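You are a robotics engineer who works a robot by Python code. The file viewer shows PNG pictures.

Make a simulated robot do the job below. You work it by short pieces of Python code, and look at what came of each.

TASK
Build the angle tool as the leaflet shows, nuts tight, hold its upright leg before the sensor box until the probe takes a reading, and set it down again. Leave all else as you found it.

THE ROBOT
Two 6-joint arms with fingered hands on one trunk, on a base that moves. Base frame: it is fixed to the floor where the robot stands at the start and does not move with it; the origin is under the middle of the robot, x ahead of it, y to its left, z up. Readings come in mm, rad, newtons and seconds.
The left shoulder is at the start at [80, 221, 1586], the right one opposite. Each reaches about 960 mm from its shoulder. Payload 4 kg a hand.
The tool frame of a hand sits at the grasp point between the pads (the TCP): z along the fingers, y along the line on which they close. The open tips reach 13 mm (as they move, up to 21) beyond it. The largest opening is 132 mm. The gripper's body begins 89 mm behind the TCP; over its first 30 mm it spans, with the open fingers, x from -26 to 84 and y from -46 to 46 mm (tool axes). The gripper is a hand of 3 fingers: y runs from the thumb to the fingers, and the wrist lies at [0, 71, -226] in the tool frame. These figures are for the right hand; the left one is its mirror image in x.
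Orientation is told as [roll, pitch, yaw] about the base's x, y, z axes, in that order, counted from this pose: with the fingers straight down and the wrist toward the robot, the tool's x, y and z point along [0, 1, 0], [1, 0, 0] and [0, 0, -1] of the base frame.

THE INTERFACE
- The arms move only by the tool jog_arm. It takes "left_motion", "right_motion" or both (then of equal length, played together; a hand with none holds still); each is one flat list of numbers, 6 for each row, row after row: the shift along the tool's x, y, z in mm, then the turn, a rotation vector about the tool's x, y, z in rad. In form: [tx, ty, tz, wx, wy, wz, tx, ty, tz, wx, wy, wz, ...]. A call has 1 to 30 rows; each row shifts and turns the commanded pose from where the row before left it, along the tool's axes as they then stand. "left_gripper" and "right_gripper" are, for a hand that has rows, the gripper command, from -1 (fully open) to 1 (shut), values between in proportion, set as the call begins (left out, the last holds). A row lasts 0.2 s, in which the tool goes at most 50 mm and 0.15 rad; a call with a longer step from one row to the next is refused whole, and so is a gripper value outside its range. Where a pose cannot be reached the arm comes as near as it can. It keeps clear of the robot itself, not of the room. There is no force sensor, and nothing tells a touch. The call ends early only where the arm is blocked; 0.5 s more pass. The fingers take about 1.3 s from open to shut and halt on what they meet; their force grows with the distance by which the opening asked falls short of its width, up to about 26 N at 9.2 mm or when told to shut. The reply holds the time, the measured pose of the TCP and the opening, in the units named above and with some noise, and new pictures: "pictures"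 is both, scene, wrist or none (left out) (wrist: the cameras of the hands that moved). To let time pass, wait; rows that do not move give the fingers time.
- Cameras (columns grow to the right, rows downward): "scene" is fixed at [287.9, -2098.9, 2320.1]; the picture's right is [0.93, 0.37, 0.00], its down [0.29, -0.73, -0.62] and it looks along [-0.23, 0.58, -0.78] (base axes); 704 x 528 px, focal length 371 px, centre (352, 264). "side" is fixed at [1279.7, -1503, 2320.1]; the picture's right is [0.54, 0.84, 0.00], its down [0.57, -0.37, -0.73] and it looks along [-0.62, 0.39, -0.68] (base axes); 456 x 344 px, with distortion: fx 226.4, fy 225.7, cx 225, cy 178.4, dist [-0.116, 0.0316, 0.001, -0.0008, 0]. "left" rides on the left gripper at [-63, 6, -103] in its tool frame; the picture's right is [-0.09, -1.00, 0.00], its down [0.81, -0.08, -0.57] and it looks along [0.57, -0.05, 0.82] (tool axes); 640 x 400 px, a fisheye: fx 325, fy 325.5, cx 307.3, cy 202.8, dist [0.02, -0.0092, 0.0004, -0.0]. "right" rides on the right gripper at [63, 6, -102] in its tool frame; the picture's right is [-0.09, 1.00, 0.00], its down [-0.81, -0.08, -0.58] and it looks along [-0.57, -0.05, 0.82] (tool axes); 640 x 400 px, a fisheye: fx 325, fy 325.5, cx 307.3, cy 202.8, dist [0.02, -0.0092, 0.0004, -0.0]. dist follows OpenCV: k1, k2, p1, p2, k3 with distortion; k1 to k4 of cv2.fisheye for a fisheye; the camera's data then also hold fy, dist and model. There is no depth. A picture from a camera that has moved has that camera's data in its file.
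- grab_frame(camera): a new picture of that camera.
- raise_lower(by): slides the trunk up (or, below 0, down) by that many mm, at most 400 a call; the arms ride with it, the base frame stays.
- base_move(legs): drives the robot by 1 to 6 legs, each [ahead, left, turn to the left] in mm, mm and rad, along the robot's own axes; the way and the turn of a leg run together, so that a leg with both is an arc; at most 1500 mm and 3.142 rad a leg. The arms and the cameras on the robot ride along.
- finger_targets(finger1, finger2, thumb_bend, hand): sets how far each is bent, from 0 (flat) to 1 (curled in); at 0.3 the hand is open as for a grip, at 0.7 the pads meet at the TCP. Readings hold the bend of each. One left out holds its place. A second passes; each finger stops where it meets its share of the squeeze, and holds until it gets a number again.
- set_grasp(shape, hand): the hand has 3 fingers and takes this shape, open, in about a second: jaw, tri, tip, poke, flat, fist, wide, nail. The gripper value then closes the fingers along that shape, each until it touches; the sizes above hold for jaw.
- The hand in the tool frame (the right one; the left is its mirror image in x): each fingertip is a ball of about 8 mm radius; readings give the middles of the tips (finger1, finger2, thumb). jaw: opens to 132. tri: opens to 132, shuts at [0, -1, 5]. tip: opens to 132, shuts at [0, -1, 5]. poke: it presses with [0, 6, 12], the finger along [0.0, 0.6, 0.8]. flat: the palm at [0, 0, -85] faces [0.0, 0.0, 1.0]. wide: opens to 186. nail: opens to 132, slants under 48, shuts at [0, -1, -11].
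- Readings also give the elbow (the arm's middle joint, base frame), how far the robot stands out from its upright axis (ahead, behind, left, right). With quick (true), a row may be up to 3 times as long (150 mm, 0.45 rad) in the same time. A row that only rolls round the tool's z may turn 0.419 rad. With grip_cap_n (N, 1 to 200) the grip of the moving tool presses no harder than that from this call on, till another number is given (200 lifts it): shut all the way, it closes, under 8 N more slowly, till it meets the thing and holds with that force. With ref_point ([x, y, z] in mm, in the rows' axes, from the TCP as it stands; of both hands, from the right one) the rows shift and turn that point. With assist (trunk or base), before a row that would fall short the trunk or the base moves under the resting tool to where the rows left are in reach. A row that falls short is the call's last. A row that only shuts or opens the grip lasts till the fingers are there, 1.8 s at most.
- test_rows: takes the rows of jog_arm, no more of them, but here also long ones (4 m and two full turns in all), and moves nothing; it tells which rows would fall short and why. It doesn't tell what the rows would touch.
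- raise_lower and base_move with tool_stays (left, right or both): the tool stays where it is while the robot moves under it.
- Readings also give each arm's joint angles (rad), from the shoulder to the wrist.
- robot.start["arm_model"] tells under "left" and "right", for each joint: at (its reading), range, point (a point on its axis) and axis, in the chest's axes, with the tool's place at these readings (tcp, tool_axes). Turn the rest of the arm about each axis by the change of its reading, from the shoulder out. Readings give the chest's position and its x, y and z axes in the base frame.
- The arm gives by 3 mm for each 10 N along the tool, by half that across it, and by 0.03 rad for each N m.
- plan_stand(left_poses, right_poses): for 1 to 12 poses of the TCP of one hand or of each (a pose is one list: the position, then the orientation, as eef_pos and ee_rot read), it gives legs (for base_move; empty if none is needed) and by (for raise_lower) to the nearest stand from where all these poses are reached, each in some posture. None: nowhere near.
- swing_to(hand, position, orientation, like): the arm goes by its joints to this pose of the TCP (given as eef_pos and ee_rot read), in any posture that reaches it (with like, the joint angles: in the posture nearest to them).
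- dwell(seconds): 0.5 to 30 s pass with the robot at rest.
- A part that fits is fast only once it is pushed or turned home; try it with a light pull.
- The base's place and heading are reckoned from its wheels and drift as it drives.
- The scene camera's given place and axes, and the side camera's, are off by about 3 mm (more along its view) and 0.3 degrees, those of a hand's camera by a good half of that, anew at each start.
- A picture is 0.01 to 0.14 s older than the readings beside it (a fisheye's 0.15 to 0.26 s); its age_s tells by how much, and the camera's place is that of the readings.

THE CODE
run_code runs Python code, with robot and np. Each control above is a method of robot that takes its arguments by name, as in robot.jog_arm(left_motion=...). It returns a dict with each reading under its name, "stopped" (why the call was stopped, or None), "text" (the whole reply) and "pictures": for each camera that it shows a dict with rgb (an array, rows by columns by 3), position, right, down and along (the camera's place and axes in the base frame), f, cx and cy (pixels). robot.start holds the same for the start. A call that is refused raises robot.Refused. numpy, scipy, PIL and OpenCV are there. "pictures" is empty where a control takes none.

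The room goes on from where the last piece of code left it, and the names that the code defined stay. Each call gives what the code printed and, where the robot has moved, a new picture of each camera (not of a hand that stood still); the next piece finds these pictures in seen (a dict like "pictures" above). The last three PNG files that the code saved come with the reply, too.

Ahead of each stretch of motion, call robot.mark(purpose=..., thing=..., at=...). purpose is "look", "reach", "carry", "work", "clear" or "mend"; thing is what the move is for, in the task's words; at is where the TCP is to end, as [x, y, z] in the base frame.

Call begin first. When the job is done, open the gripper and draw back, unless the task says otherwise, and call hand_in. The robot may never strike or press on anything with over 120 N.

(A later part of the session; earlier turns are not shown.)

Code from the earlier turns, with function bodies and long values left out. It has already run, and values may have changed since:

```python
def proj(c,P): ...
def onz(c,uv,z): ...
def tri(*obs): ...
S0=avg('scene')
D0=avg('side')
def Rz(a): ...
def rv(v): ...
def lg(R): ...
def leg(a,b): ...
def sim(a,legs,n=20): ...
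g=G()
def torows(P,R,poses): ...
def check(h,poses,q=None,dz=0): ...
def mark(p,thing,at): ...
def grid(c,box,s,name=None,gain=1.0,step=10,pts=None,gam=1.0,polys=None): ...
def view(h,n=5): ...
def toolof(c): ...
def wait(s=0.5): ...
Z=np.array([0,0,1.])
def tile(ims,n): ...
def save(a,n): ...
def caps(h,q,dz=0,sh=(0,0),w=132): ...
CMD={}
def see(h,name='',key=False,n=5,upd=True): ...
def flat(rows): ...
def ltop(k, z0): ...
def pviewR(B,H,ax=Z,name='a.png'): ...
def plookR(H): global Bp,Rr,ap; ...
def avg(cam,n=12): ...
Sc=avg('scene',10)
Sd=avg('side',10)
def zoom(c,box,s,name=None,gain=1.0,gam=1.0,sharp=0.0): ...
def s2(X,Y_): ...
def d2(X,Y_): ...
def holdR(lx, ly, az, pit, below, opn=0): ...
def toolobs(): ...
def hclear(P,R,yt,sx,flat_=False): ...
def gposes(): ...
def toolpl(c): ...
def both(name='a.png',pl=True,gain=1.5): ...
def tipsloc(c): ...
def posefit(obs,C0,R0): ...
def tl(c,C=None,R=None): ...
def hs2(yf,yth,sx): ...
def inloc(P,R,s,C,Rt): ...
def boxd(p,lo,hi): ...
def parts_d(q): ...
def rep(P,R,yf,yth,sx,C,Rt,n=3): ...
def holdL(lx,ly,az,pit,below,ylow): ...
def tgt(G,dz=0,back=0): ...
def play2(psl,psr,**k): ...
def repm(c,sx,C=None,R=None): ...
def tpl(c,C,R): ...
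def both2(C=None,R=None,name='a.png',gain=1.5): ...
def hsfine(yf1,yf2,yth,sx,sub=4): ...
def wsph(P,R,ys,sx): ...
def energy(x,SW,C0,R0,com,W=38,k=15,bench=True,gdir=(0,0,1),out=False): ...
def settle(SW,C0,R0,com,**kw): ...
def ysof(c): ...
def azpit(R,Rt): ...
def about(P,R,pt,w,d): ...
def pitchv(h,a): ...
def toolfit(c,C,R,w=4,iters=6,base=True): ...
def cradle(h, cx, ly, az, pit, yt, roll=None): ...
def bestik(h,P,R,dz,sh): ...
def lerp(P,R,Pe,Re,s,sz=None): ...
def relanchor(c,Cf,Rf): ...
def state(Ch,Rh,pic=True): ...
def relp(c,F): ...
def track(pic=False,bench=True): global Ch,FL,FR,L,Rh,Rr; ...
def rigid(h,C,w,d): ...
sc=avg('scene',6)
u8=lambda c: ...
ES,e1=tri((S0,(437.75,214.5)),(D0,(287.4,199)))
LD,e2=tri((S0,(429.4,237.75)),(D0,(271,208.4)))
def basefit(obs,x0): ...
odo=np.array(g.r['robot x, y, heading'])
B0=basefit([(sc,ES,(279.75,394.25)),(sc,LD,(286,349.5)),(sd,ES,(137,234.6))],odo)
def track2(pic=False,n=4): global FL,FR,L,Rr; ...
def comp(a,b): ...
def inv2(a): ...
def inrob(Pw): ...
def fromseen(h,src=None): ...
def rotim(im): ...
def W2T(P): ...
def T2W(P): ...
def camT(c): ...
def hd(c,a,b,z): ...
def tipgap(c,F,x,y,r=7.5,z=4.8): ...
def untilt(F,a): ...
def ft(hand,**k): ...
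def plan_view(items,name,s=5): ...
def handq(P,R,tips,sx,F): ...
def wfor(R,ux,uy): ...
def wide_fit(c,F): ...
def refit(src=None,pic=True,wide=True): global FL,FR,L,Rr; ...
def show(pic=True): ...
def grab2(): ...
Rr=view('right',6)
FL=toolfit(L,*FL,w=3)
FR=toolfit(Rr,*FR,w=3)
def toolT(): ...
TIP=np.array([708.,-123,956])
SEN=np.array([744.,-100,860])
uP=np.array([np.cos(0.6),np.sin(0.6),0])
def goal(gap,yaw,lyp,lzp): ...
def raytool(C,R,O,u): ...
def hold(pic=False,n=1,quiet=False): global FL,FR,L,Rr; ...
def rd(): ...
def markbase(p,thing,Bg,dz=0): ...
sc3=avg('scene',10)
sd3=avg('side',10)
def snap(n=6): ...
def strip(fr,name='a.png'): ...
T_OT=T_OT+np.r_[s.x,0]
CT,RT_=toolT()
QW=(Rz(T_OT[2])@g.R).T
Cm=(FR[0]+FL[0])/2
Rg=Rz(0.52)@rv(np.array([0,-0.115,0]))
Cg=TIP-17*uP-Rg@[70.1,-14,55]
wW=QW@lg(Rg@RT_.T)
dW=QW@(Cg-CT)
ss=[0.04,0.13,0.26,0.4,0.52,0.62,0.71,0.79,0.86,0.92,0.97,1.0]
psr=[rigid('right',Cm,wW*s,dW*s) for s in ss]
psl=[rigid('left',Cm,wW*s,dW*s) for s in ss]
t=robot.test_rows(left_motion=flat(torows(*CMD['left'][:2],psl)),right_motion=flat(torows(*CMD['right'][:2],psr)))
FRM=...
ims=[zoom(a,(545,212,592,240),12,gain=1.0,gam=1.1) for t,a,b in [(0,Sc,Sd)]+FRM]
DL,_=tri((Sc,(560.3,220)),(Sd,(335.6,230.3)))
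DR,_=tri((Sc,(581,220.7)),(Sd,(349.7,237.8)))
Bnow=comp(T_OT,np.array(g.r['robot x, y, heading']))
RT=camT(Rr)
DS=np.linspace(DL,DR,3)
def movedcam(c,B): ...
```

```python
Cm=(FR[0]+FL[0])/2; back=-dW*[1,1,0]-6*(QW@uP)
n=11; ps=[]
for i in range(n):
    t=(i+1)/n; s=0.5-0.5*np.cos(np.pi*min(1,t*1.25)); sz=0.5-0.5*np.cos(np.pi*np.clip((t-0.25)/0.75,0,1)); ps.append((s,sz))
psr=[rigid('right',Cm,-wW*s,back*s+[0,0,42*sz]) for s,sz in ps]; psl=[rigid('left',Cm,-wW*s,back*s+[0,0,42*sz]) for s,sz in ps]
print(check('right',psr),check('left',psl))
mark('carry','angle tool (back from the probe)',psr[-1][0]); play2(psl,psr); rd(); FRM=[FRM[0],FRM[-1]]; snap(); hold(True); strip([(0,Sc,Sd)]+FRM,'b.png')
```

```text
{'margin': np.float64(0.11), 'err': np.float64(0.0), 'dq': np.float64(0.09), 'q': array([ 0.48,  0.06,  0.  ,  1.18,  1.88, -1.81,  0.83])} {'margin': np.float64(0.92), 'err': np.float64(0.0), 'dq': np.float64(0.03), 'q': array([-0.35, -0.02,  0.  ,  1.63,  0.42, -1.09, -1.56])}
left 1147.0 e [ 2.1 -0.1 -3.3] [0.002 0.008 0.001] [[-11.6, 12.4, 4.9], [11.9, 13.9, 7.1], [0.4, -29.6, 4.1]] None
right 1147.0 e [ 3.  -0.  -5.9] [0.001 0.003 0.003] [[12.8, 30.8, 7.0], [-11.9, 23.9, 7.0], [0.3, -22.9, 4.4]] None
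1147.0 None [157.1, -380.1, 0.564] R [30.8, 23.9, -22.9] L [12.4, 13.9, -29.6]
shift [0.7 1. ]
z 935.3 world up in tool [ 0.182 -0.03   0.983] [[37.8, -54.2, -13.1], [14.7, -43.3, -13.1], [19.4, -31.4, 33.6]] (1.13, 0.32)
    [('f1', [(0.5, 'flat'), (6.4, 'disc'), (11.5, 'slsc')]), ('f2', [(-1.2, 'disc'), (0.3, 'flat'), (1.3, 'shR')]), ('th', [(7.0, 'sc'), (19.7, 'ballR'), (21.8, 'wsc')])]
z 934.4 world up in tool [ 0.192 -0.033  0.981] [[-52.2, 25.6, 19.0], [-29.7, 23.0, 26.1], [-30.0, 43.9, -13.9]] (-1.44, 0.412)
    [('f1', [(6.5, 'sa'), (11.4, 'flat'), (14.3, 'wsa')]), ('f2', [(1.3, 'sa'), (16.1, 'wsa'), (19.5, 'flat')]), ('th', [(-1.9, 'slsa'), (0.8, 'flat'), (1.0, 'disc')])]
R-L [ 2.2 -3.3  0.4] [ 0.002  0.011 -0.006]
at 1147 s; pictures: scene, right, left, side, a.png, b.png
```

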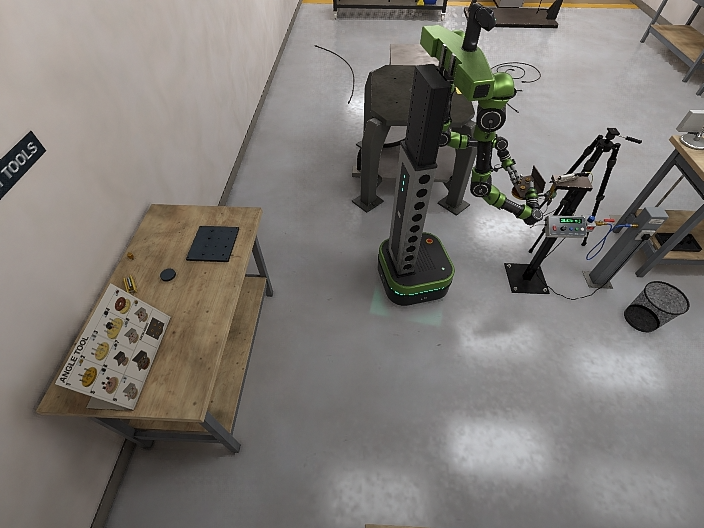

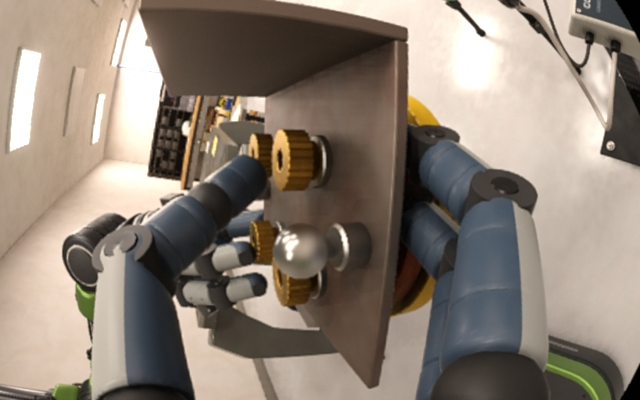

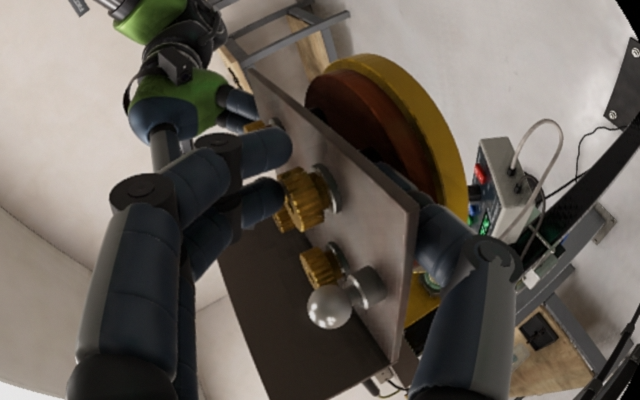

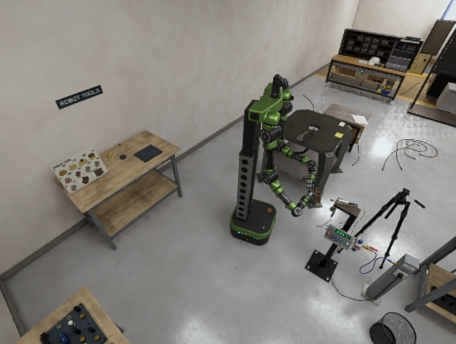

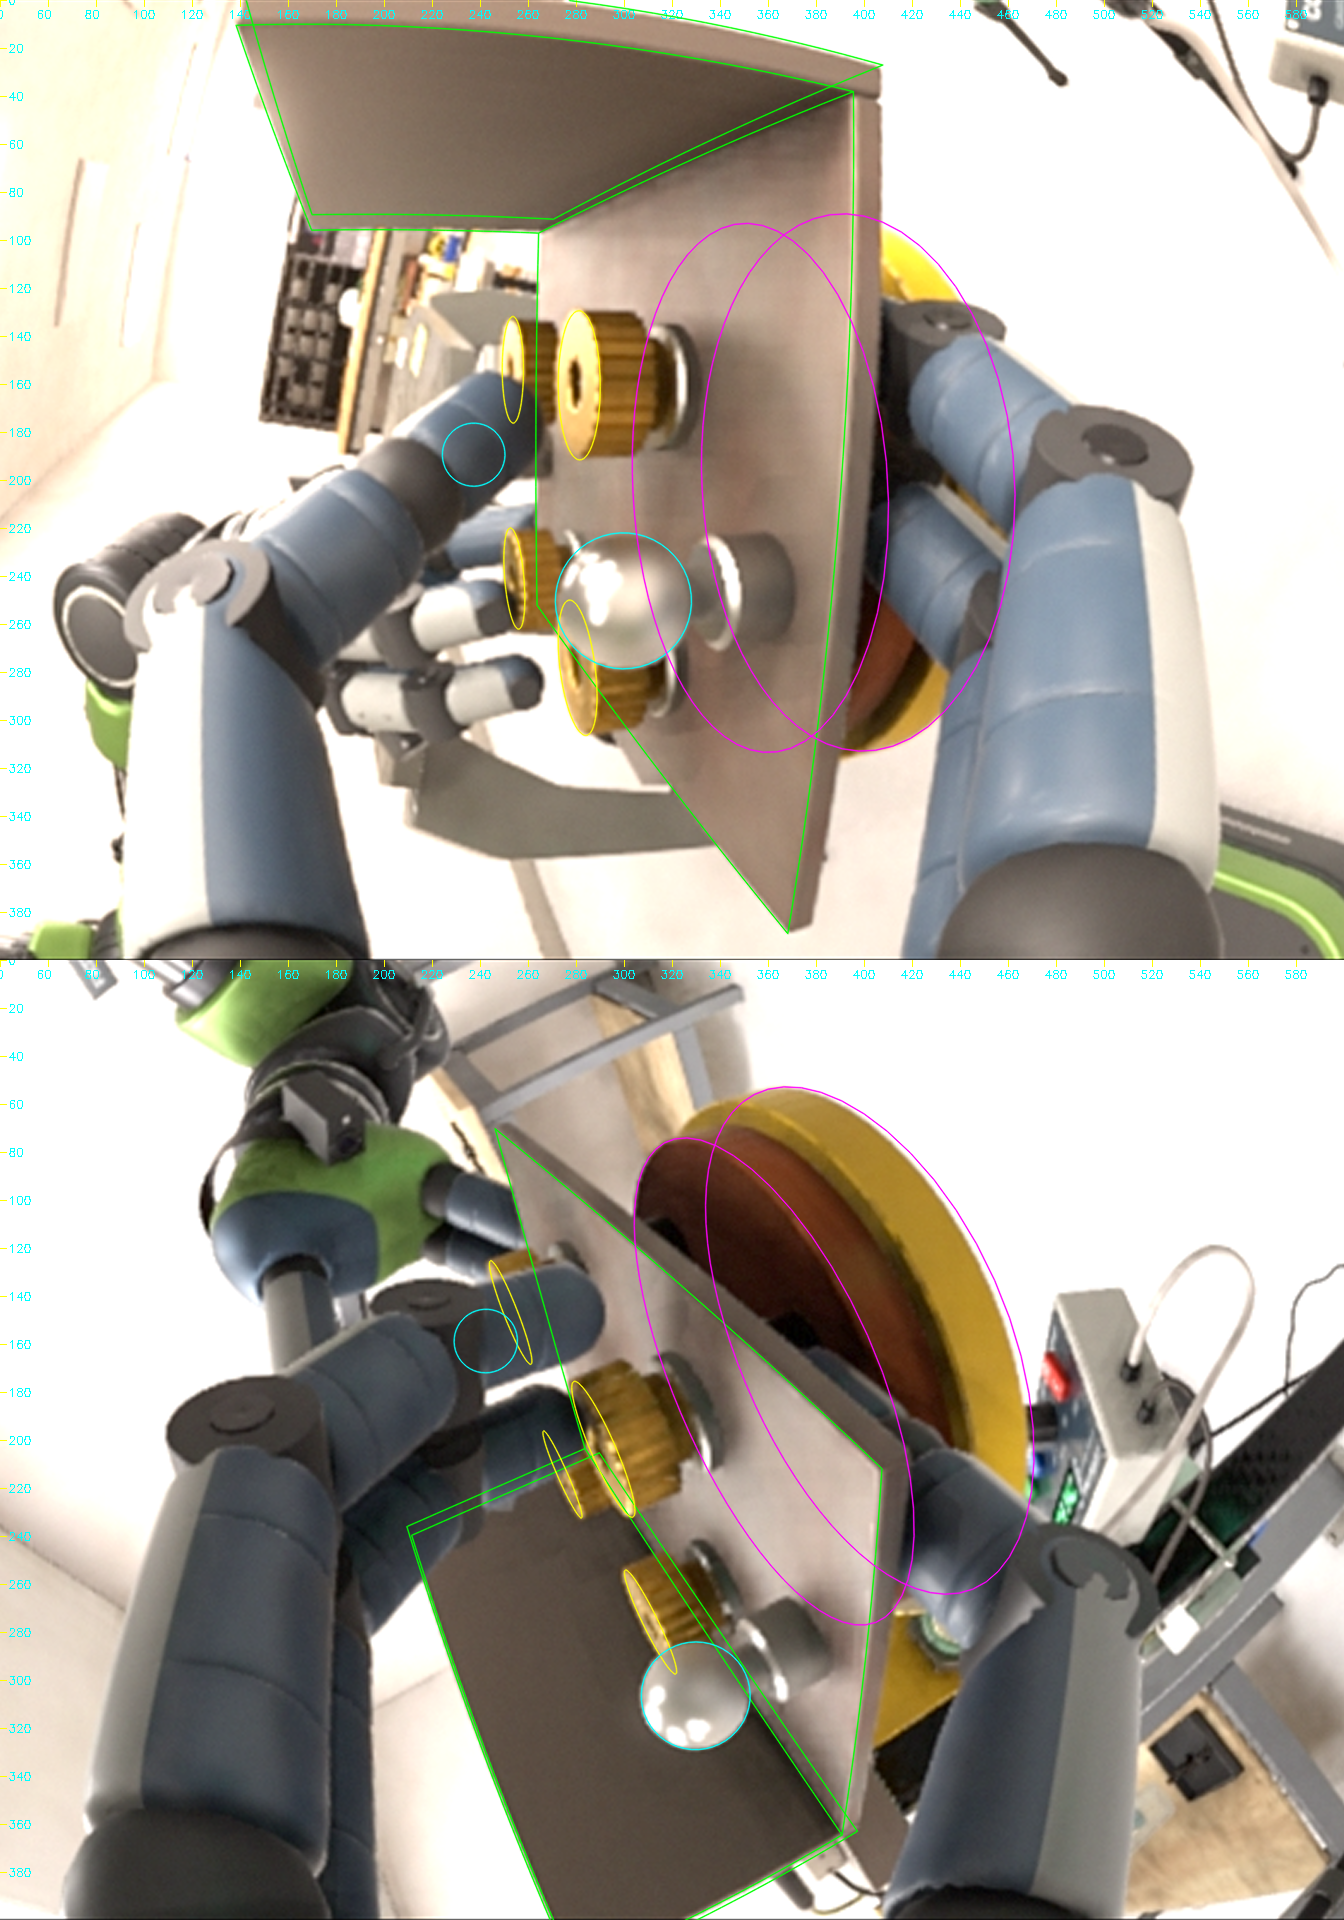

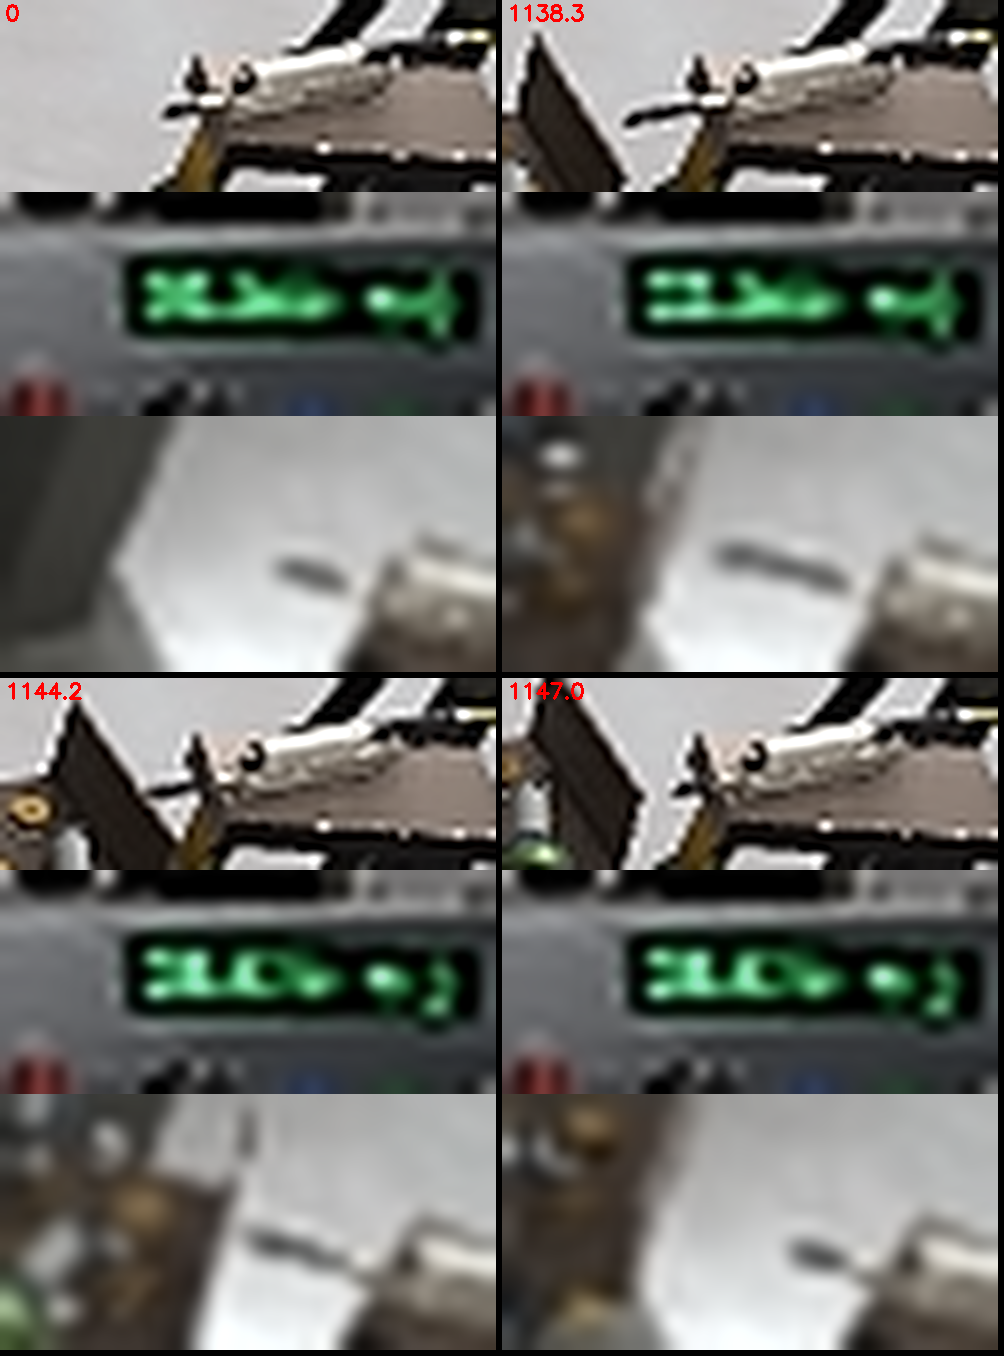

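```python
a1=avg('scene',14); b1=avg('side',14); L=view('left',6); toolof(L)
row=lambda f:np.hstack([np.pad(x,((0,4),(0,4),(0,0))) for x in f])
A=[zoom(c,(540,166,596,194),15,gain=1.1,gam=1.0) for c in (Sc,a1)]; B_=[zoom(c,(324,192,366,213),20,gain=1.05,gam=1.1) for c in (Sd,b1)]
df=lambda p,q,box,s:zoom({'rgb':128+1.5*(p['rgb']*q['rgb'][box[1]:box[3],box[0]:box[2]].mean()/p['rgb'][box[1]:box[3],box[0]:box[2]].mean()-q['rgb'])},box,s)
save(np.vstack([row(A),row(B_),row([df(a1,Sc,(540,166,596,194),15),df(b1,Sd,(324,192,366,213),20)])]),'a.png')
save(np.hstack([grid(L,(345,340,425,400),9,None,1.3,gam=0.8,step=10),grid(L,(455,130,545,250),4.5,None,1.3,gam=0.8,step=10)]),'b.png')
```

```text
at 1147 s; pictures: a.png, b.png
```

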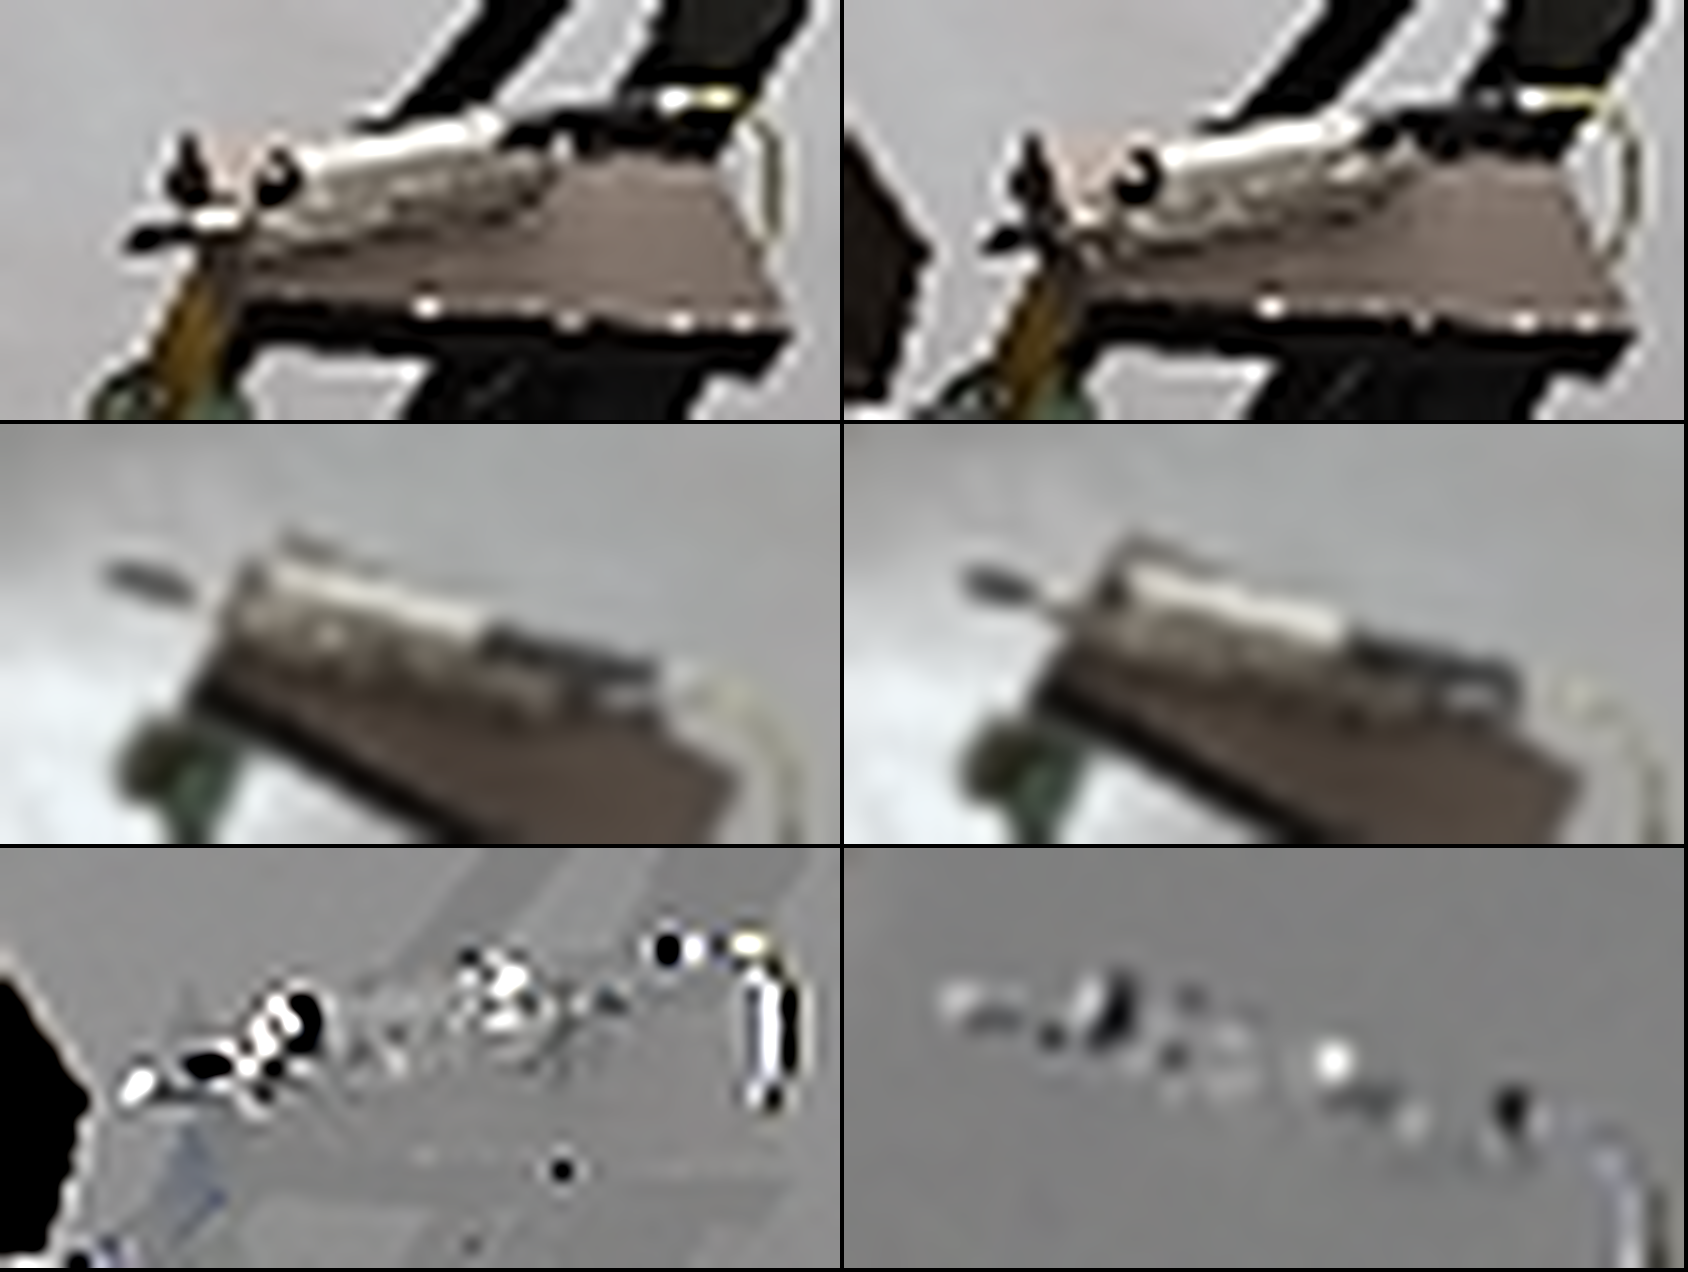

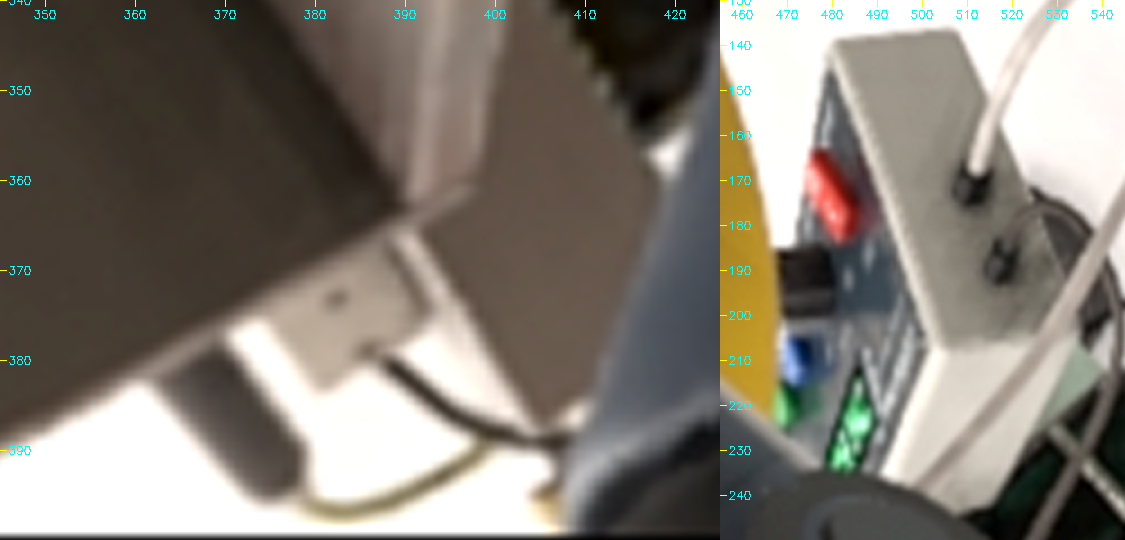

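```python
odo3=np.array(g.r['robot x, y, heading'])
B3=basefit([(sc3,ES,(429,240.5)),(sc3,LD,(442.9,268.3)),(sd3,ES,(269.3,209.5)),(sd3,LD,(263.3,227.1))],comp(T_OT,odo3)); print(B3,comp(T_OT,odo3))
T_OT=comp(B3,inv2(odo3))
def robsph():
    out=[]
    for h,w in (('right',28),('left',30)):
        for a,b,r in caps(h,np.array(g.r[h+'_joint angles']),w=w):
            for p in np.linspace(a,b,6): out.append(np.r_[inrob(p),r])
    C,R=(FR[0]+FL[0])/2,FR[1]
    for y in np.linspace(-79.6,79.6,7):
        for p in ([70,y,68],[70,y,-4],[-53,y,0]): out.append(np.r_[inrob(C+R@np.array(p)),2])
    for t in np.linspace(0,2*np.pi,16,endpoint=False): out.append(np.r_[inrob(C+R@[65*np.cos(t),65*np.sin(t),-50.4]),1])
    return np.array(out)
RS=robsph(); print('lowest',(RS[:,2]-RS[:,3]).min().round(),'max radius',(np.hypot(RS[:,0],RS[:,1])+RS[:,3]).max().round())
ptop=[tri((S0,a),(D0,b))[0] for a,b in [((460.5,90.5),(338,134.5))]]; print('pedestal note',np.round(ptop))
zp=ptop[0][2]; ped=onz(sc,[(372,118),(383,124),(464,127),(473,118),(470,78)],zp); print(ped.round())
def BW(p): return np.r_[B0[:2],0]+Rz(B0[2])@(np.array(p,float)-[1,149.7,0])
obst={'station':np.array([TIP,TIP-30*uP,SEN,[764,-118,941],[744,-70,941],[767,-79,990],[750,-38,985],[830,-200,720],[778,-94,820]]),
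 'ped':np.vstack([np.linspace(ped[i],ped[i+1],8) for i in range(4)]),
 'leaflet':np.array([BW([600+k*40,y,821+k*100]) for y in (125,250,400,547) for k in range(4)]),
 'tray':np.array([BW([x,y,850]) for x in (400,500,600) for y in (-190,-280,-370)]),
 'wall':np.array([BW([1000,y,950]) for y in range(-1500,800,100)])}
basepts=np.array([[x,y] for x,y in ((290,200),(290,-200),(200,290),(200,-290),(-290,200),(-290,-200),(290,0))])
def sweep(a0,legs):
    tr=sim(a0,legs); res={k:1e9 for k in obst}; xb=-1e9
    for a in tr:
        P=RS[:,:3]@Rz(a[2]).T+np.r_[a[:2],0]
        for k,o in obst.items(): res[k]=min(res[k],(np.linalg.norm(P[:,None]-o[None],axis=2)-RS[:,3:]).min())
        q=(basepts@Rz(a[2])[:2,:2].T+a[:2]-B0[:2])@Rz(B0[2])[:2,:2]; xb=max(xb,q[:,0].max())
    print({k:round(v) for k,v in res.items()},'base max x in bench frame',round(xb))
Bend=comp(B0,np.array([-20,5,0.])); Bend[2]+=2*np.pi; Bpre=comp(Bend,np.array([-120,-25,-0.15])); print(Bend,Bpre)
WP=[B3,np.array([-40,-640,1.50]),np.array([-95,-1000,2.42]),Bpre,Bend]
legs=[leg(WP[i],WP[i+1]) for i in range(4)]; print(np.round(legs,2)); sweep(B3,legs); sweep(B3,legs[:1])
print(sim(B3,legs[:1],10).round(2))
```

```text
res [ 0.1  0.1 -0.  -0.1 -0.  -0.1  0.   0. ]
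[ 105.623 -353.168    0.623] [  98.825 -355.204    0.618]
lowest 872.0 max radius 613.0
pedestal note [[ 19. 997. 845.]]
[[-508.  335.  845.]
 [-407.  288.  845.]
 [ 149.  463.  845.]
 [ 188.  608.  845.]
 [  53. 1233.  845.]]
[ -237.228 -1407.552     3.501] [ -133.681 -1341.954     3.351]
[[-331.97  -13.16    0.88]
 [-323.49  194.27    0.92]
 [ -51.04  353.21    0.93]
 [ 117.9    33.95    0.15]]
{'station': 31, 'ped': 476, 'leaflet': 80, 'tray': 48, 'wall': 427} base max x in bench frame 270
{'station': 31, 'ped': 476, 'leaflet': 1196, 'tray': 767, 'wall': 1274} base max x in bench frame -171
[[  80.36 -374.72    0.71]
 [  57.07 -398.41    0.8 ]
 [  35.96 -424.04    0.89]
 [  17.17 -451.43    0.97]
 [   0.85 -480.36    1.06]
 [ -12.88 -510.6     1.15]
 [ -23.9  -541.93    1.24]
 [ -32.13 -574.11    1.32]
 [ -37.51 -606.88    1.41]
 [ -40.   -640.      1.5 ]]
at 1147 s; pictures: none, as the robot has not moved
```

```python
markbase('carry','angle tool (back to the bench)',Bend)
CMD.clear()
for i in range(3):
    Bn=comp(T_OT,np.array(g.r['robot x, y, heading'])); Bn[2]=WP[i][2]+(Bn[2]-WP[i][2]+np.pi)%(2*np.pi)-np.pi
    l=leg(Bn,WP[i+1]); g.r=robot.base_move(legs=[[round(float(l[0]),1),round(float(l[1]),1),round(float(l[2]),3)]]); rd()
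    d=hold(i==2)
    if d>3 or g.r['stopped'] or (FL[1].T@Z)[0]<0.1: print('halt at',i); show(True); break
```

```text
1150.5 None [-12.9, -663.3, 1.437] R [30.8, 23.9, -22.9] L [12.4, 13.9, -29.6]
shift [0.7 1.1]
z 932.2 world up in tool [ 0.17  -0.035  0.985] [[37.6, -54.5, -13.5], [14.5, -43.3, -13.6], [19.2, -31.3, 33.1]] (1.12, 0.323)
    [('f1', [(0.9, 'flat'), (6.1, 'disc'), (11.7, 'slsc')]), ('f2', [(-1.6, 'disc'), (0.8, 'flat'), (1.5, 'shR')]), ('th', [(6.5, 'sc'), (19.5, 'ballR'), (21.3, 'wsc')])]
z 931.8 world up in tool [ 0.168 -0.029  0.985] [[-51.5, 25.7, 18.4], [-29.2, 23.0, 25.9], [-28.6, 43.4, -14.3]] (-1.444, 0.399)
    [('f1', [(5.7, 'sa'), (10.9, 'flat'), (13.4, 'wsa')]), ('f2', [(1.1, 'sa'), (15.9, 'wsa'), (19.3, 'flat')]), ('th', [(-2.3, 'slsa'), (0.2, 'disc'), (1.2, 'flat')])]
R-L [ 1.2 -3.3  0.1] [-0.009 -0.002 -0.015]
1164.1 None [-84.8, -1009.2, 2.346] R [30.8, 22.5, -22.9] L [12.4, 12.9, -29.6]
shift [1.2 1.2]
z 932.8 world up in tool [ 0.158 -0.028  0.987] [[37.7, -55.0, -13.1], [13.4, -44.4, -11.8], [19.2, -31.0, 33.0]] (1.095, 0.328)
    [('f1', [(0.5, 'flat'), (6.6, 'disc'), (12.3, 'slsc')]), ('f2', [(-0.8, 'disc'), (-0.5, 'flat'), (0.5, 'shR')]), ('th', [(6.4, 'sc'), (19.8, 'ballR'), (21.2, 'wsc')])]
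z 932.8 world up in tool [ 0.164 -0.025  0.986] [[-50.4, 27.0, 19.0], [-27.6, 23.8, 25.6], [-27.0, 43.9, -13.8]] (-1.465, 0.388)
    [('f1', [(4.6, 'sa'), (11.4, 'flat'), (13.0, 'wsa')]), ('f2', [(0.9, 'sa'), (15.7, 'wsa'), (19.1, 'flat')]), ('th', [(-2.1, 'slsa'), (0.5, 'disc'), (0.8, 'flat')])]
R-L [-0.4 -3.  -0. ] [-0.006  0.007 -0.015]
1177.4 None [-142.2, -1366.3, -2.974] R [30.8, 22.5, -22.9] L [12.4, 13.2, -29.6]
shift [1.9 1.2]
z 929.5 world up in tool [ 0.137 -0.024  0.99 ] [[37.7, -55.7, -13.2], [13.7, -44.5, -12.4], [19.2, -30.5, 32.3]] (1.067, 0.335)
    [('f1', [(0.6, 'flat'), (6.5, 'disc'), (13.0, 'slsc')]), ('f2', [(-1.2, 'disc'), (0.1, 'flat'), (0.8, 'shR')]), ('th', [(5.7, 'sc'), (19.7, 'ballR'), (20.5, 'wsc')])]
z 928.2 world up in tool [ 0.145 -0.024  0.989] [[-49.9, 28.1, 19.2], [-27.1, 26.2, 27.3], [-25.8, 44.2, -13.4]] (-1.477, 0.378)
    [('f1', [(4.1, 'sa'), (11.7, 'flat'), (12.8, 'wsa')]), ('f2', [(1.7, 'sa'), (16.5, 'wsa'), (19.9, 'flat')]), ('th', [(-1.7, 'slsa'), (0.3, 'flat'), (0.8, 'disc')])]
R-L [-2.1 -0.4  1.6] [-0.002  0.008 -0.012]
at 1177 s; pictures: scene, right, left, side, a.png
```

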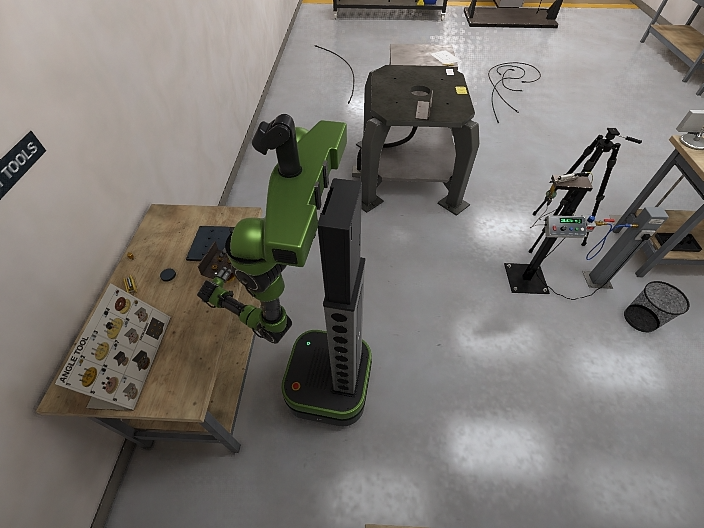

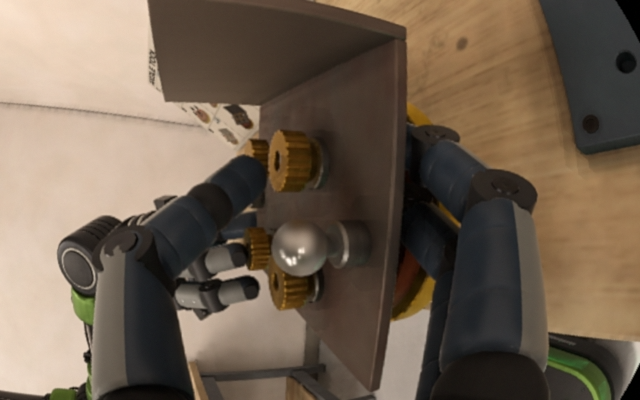

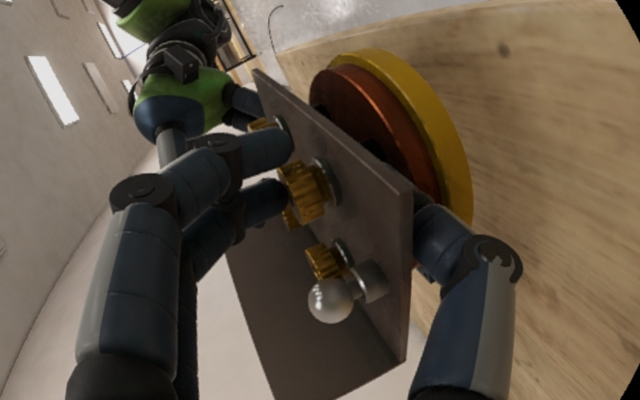

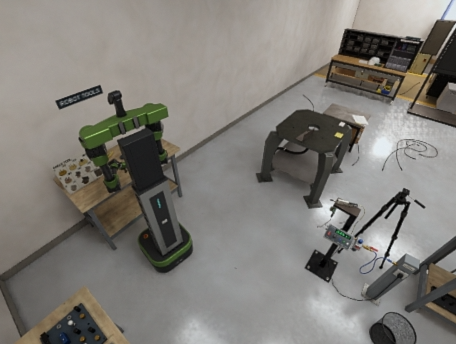

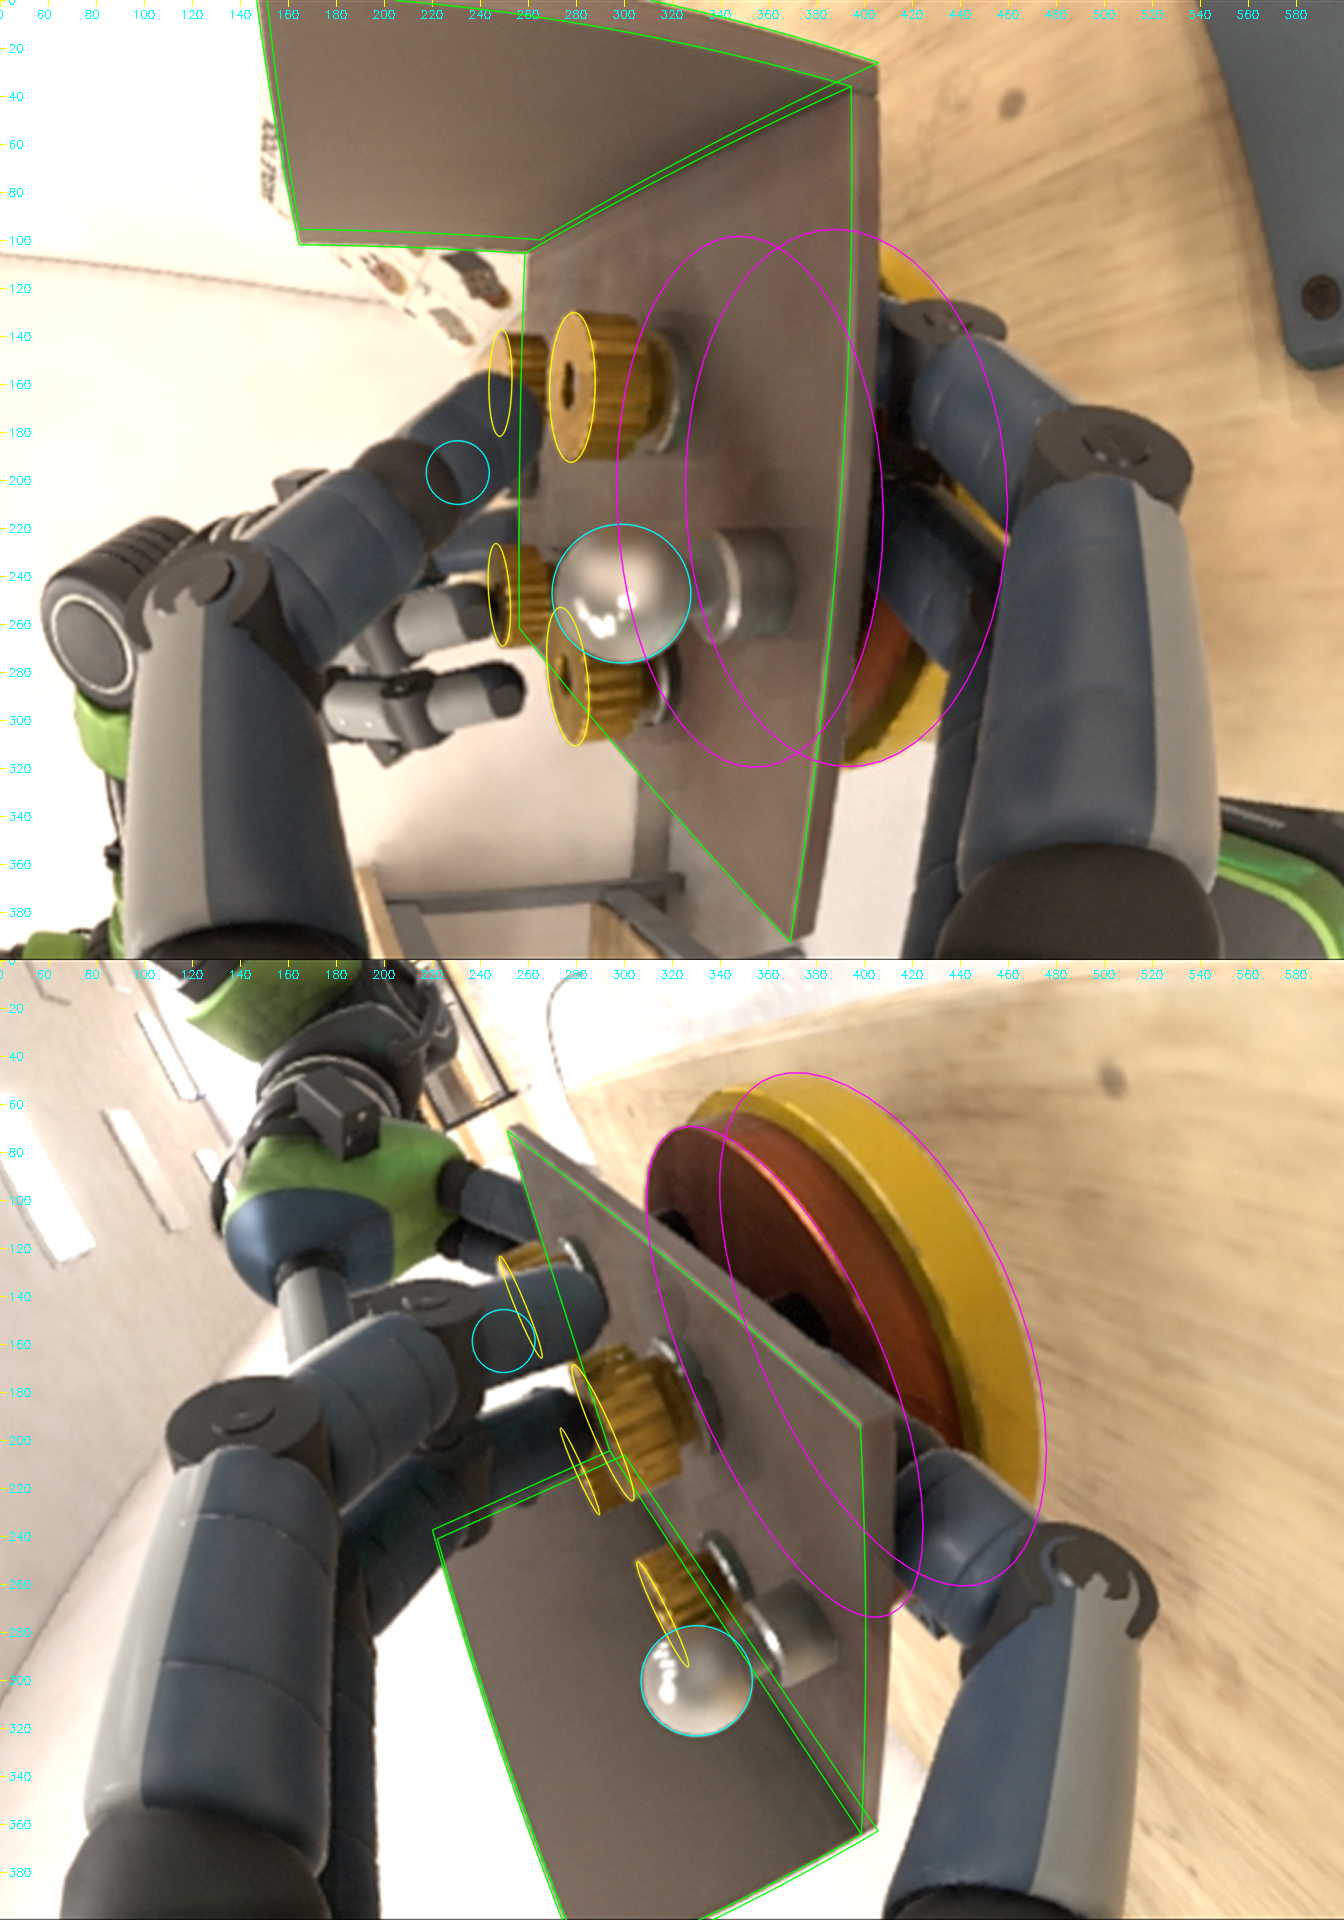

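```python
def blob(c,uv,kind,r=9):
    x0,y0=int(round(uv[0]))-r,int(round(uv[1]))-r; im=c['rgb'][y0:y0+2*r+1,x0:x0+2*r+1].astype(float)
    s=im[...,0]-im[...,2]-35 if kind=='ES' else np.minimum(im[...,1]-im[...,0]+0.5*(im[...,2]-90),im[...,2]-100)
    s=np.maximum(s,0); yy,xx=np.mgrid[:2*r+1,:2*r+1]; return np.array([x0+(s*xx).sum()/s.sum(),y0+(s*yy).sum()/s.sum()])
sc4=avg('scene',4); sd4=avg('side',4); odo4=np.array(g.r['robot x, y, heading'])
o=[(sc4,ES,blob(sc4,(295.5,386),'ES',7)),(sc4,LD,blob(sc4,(308,343),'LD',4)),(sd4,ES,blob(sd4,(144,236),'ES',5))]; print([x[2].round(1) for x in o])
B4=basefit(o,comp(T_OT,odo4)); print(B4,comp(T_OT,odo4)); T_OT=comp(B4,inv2(odo4))
Be=Bend.copy(); Be[2]=B4[2]+(Be[2]-B4[2]+np.pi)%(2*np.pi)-np.pi
RS=robsph(); l4=leg(B4,Be); print(np.round(l4,3)); sweep(B4,[l4])
Cr=inrob((FR[0]+FL[0])/2); print('tool in robot',Cr.round(),'-> bench frame',(Cr[:2]+[-19,155]).round())
```

```text
[array([295.6, 385.6]), array([307.9, 342.9]), array([145.4, 235.7])]
res [ 0.1 -0.2 -0.1  0.5  0.2 -0.4]
[ -170.7   -1351.889    -2.95 ] [ -135.217 -1355.25     -2.915]
[79.255 35.505  0.168]
{'station': 1383, 'ped': 1312, 'leaflet': 80, 'tray': 41, 'wall': 431} base max x in bench frame 270
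tool in robot [ 509. -139.  929.] -> bench frame [490.  16.]
at 1177 s; pictures: none, as the robot has not moved
```

```python
markbase('carry','angle tool (over its place on the bench)',Be)
g.r=robot.base_move(legs=[[round(float(l4[0]),1),round(float(l4[1]),1),round(float(l4[2]),3)]]); rd(); hold(False,3)
sc5=avg('scene',4); sd5=avg('side',4); odo5=np.array(g.r['robot x, y, heading']); Bp=comp(T_OT,odo5)
pp=lambda c,p:proj(c,np.r_[Bp[:2],0]+Rz(Bp[2])@p)
B5=basefit([(sc5,ES,blob(sc5,pp(sc5,ES),'ES',7)),(sc5,LD,blob(sc5,pp(sc5,LD),'LD',4)),(sd5,ES,blob(sd5,pp(sd5,ES),'ES',5))],Bp); print(B5,Bp); T_OT=comp(B5,inv2(odo5))
# re-tie the bench frame W to the drifted wheel reckoning
Wold=(g.b.copy(),g.R.copy()); yW=lg(g.R)[2]; W_in_true=comp(comp(B0,inv2(odo)),np.r_[g.b[:2],yW]); Wn=comp(inv2(T_OT),W_in_true)
prl=relp(Rr,FR); pll=relp(L,FL)
g.b=np.r_[Wn[:2],0]; g.R=Rz(Wn[2]); g.loc.clear()
Rr=see('right',upd=False); L=see('left',upd=False)
FR=toolfit(Rr,Rr['Pt']+Rr['Rt']@prl[0],Rr['Rt']@prl[1],w=3); FL=toolfit(L,L['Pt']+L['Rt']@pll[0],L['Rt']@pll[1],w=3); show(); print(FR[0].round(1),FL[0].round(1),lg(FR[1]).round(3),lg(FL[1]).round(3))
```

```text
1181.4 None [-207.8, -1416.4, -2.812] R [30.8, 22.5, -22.9] L [12.4, 11.8, -29.6]
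shift [1.9 1.6]
z 926.2 world up in tool [ 0.101 -0.022  0.995] [[37.8, -56.3, -13.2], [13.9, -44.8, -13.0], [18.9, -29.9, 31.5]] (1.045, 0.347)
    [('f1', [(0.6, 'flat'), (6.5, 'disc'), (13.7, 'slsc')]), ('f2', [(-1.3, 'disc'), (0.7, 'flat'), (1.1, 'shR')]), ('th', [(4.9, 'sc'), (19.7, 'wsc'), (19.8, 'ballR')])]
z 924.6 world up in tool [ 0.109 -0.024  0.994] [[-49.9, 28.7, 19.3], [-27.9, 26.6, 26.1], [-24.9, 44.0, -13.0]] (-1.485, 0.362)
    [('f1', [(4.2, 'sa'), (11.7, 'flat'), (12.9, 'wsa')]), ('f2', [(1.1, 'sa'), (15.9, 'wsa'), (19.3, 'flat')]), ('th', [(-1.9, 'slsa'), (-0.0, 'flat'), (0.7, 'disc')])]
R-L [-1.8 -1.1  1.8] [ 0.001  0.009 -0.02 ]
res [ 0.  -0.4 -0.   0.8  0.3 -0.5]
[ -237.442 -1408.687    -2.787] [ -235.07  -1403.56     -2.788]
loc  11 rms 1.22 Pt [507.5  -28.74 941.28] d [ 0.35 -0.97 -0.28] rpy [ 0.922  1.035 -1.228]
loc  55 rms 0.91 Pt [457.45  52.19 934.59] d [-3.82 -5.59  0.72] rpy [ 0.94  -1.001 -2.54 ]
z 925.9 world up in tool [ 0.101 -0.022  0.995] [[37.8, -56.3, -13.2], [13.9, -44.8, -13.0], [18.9, -29.9, 31.5]] (1.045, 0.347)
    [('f1', [(0.6, 'flat'), (6.5, 'disc'), (13.8, 'slsc')]), ('f2', [(-1.3, 'disc'), (0.7, 'flat'), (1.1, 'shR')]), ('th', [(4.9, 'sc'), (19.7, 'wsc'), (19.8, 'ballR')])]
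z 925.3 world up in tool [ 0.109 -0.027  0.994] [[-50.1, 28.9, 19.4], [-28.1, 26.8, 26.2], [-25.1, 44.1, -12.9]] (-1.487, 0.362)
    [('f1', [(4.4, 'sa'), (11.8, 'flat'), (13.2, 'wsa')]), ('f2', [(1.1, 'sa'), (15.9, 'wsa'), (19.3, 'flat')]), ('th', [(-1.8, 'slsa'), (-0.1, 'flat'), (0.9, 'disc')])]
R-L [1.7 4.1 0.5] [ 0.003  0.008 -0.019]
[493.4  15.9 925.9] [491.5  12.  925.3] [-0.027 -0.1   -0.091] [-0.031 -0.108 -0.072]
at 1182 s; pictures: scene, right, left, side, a.png
```

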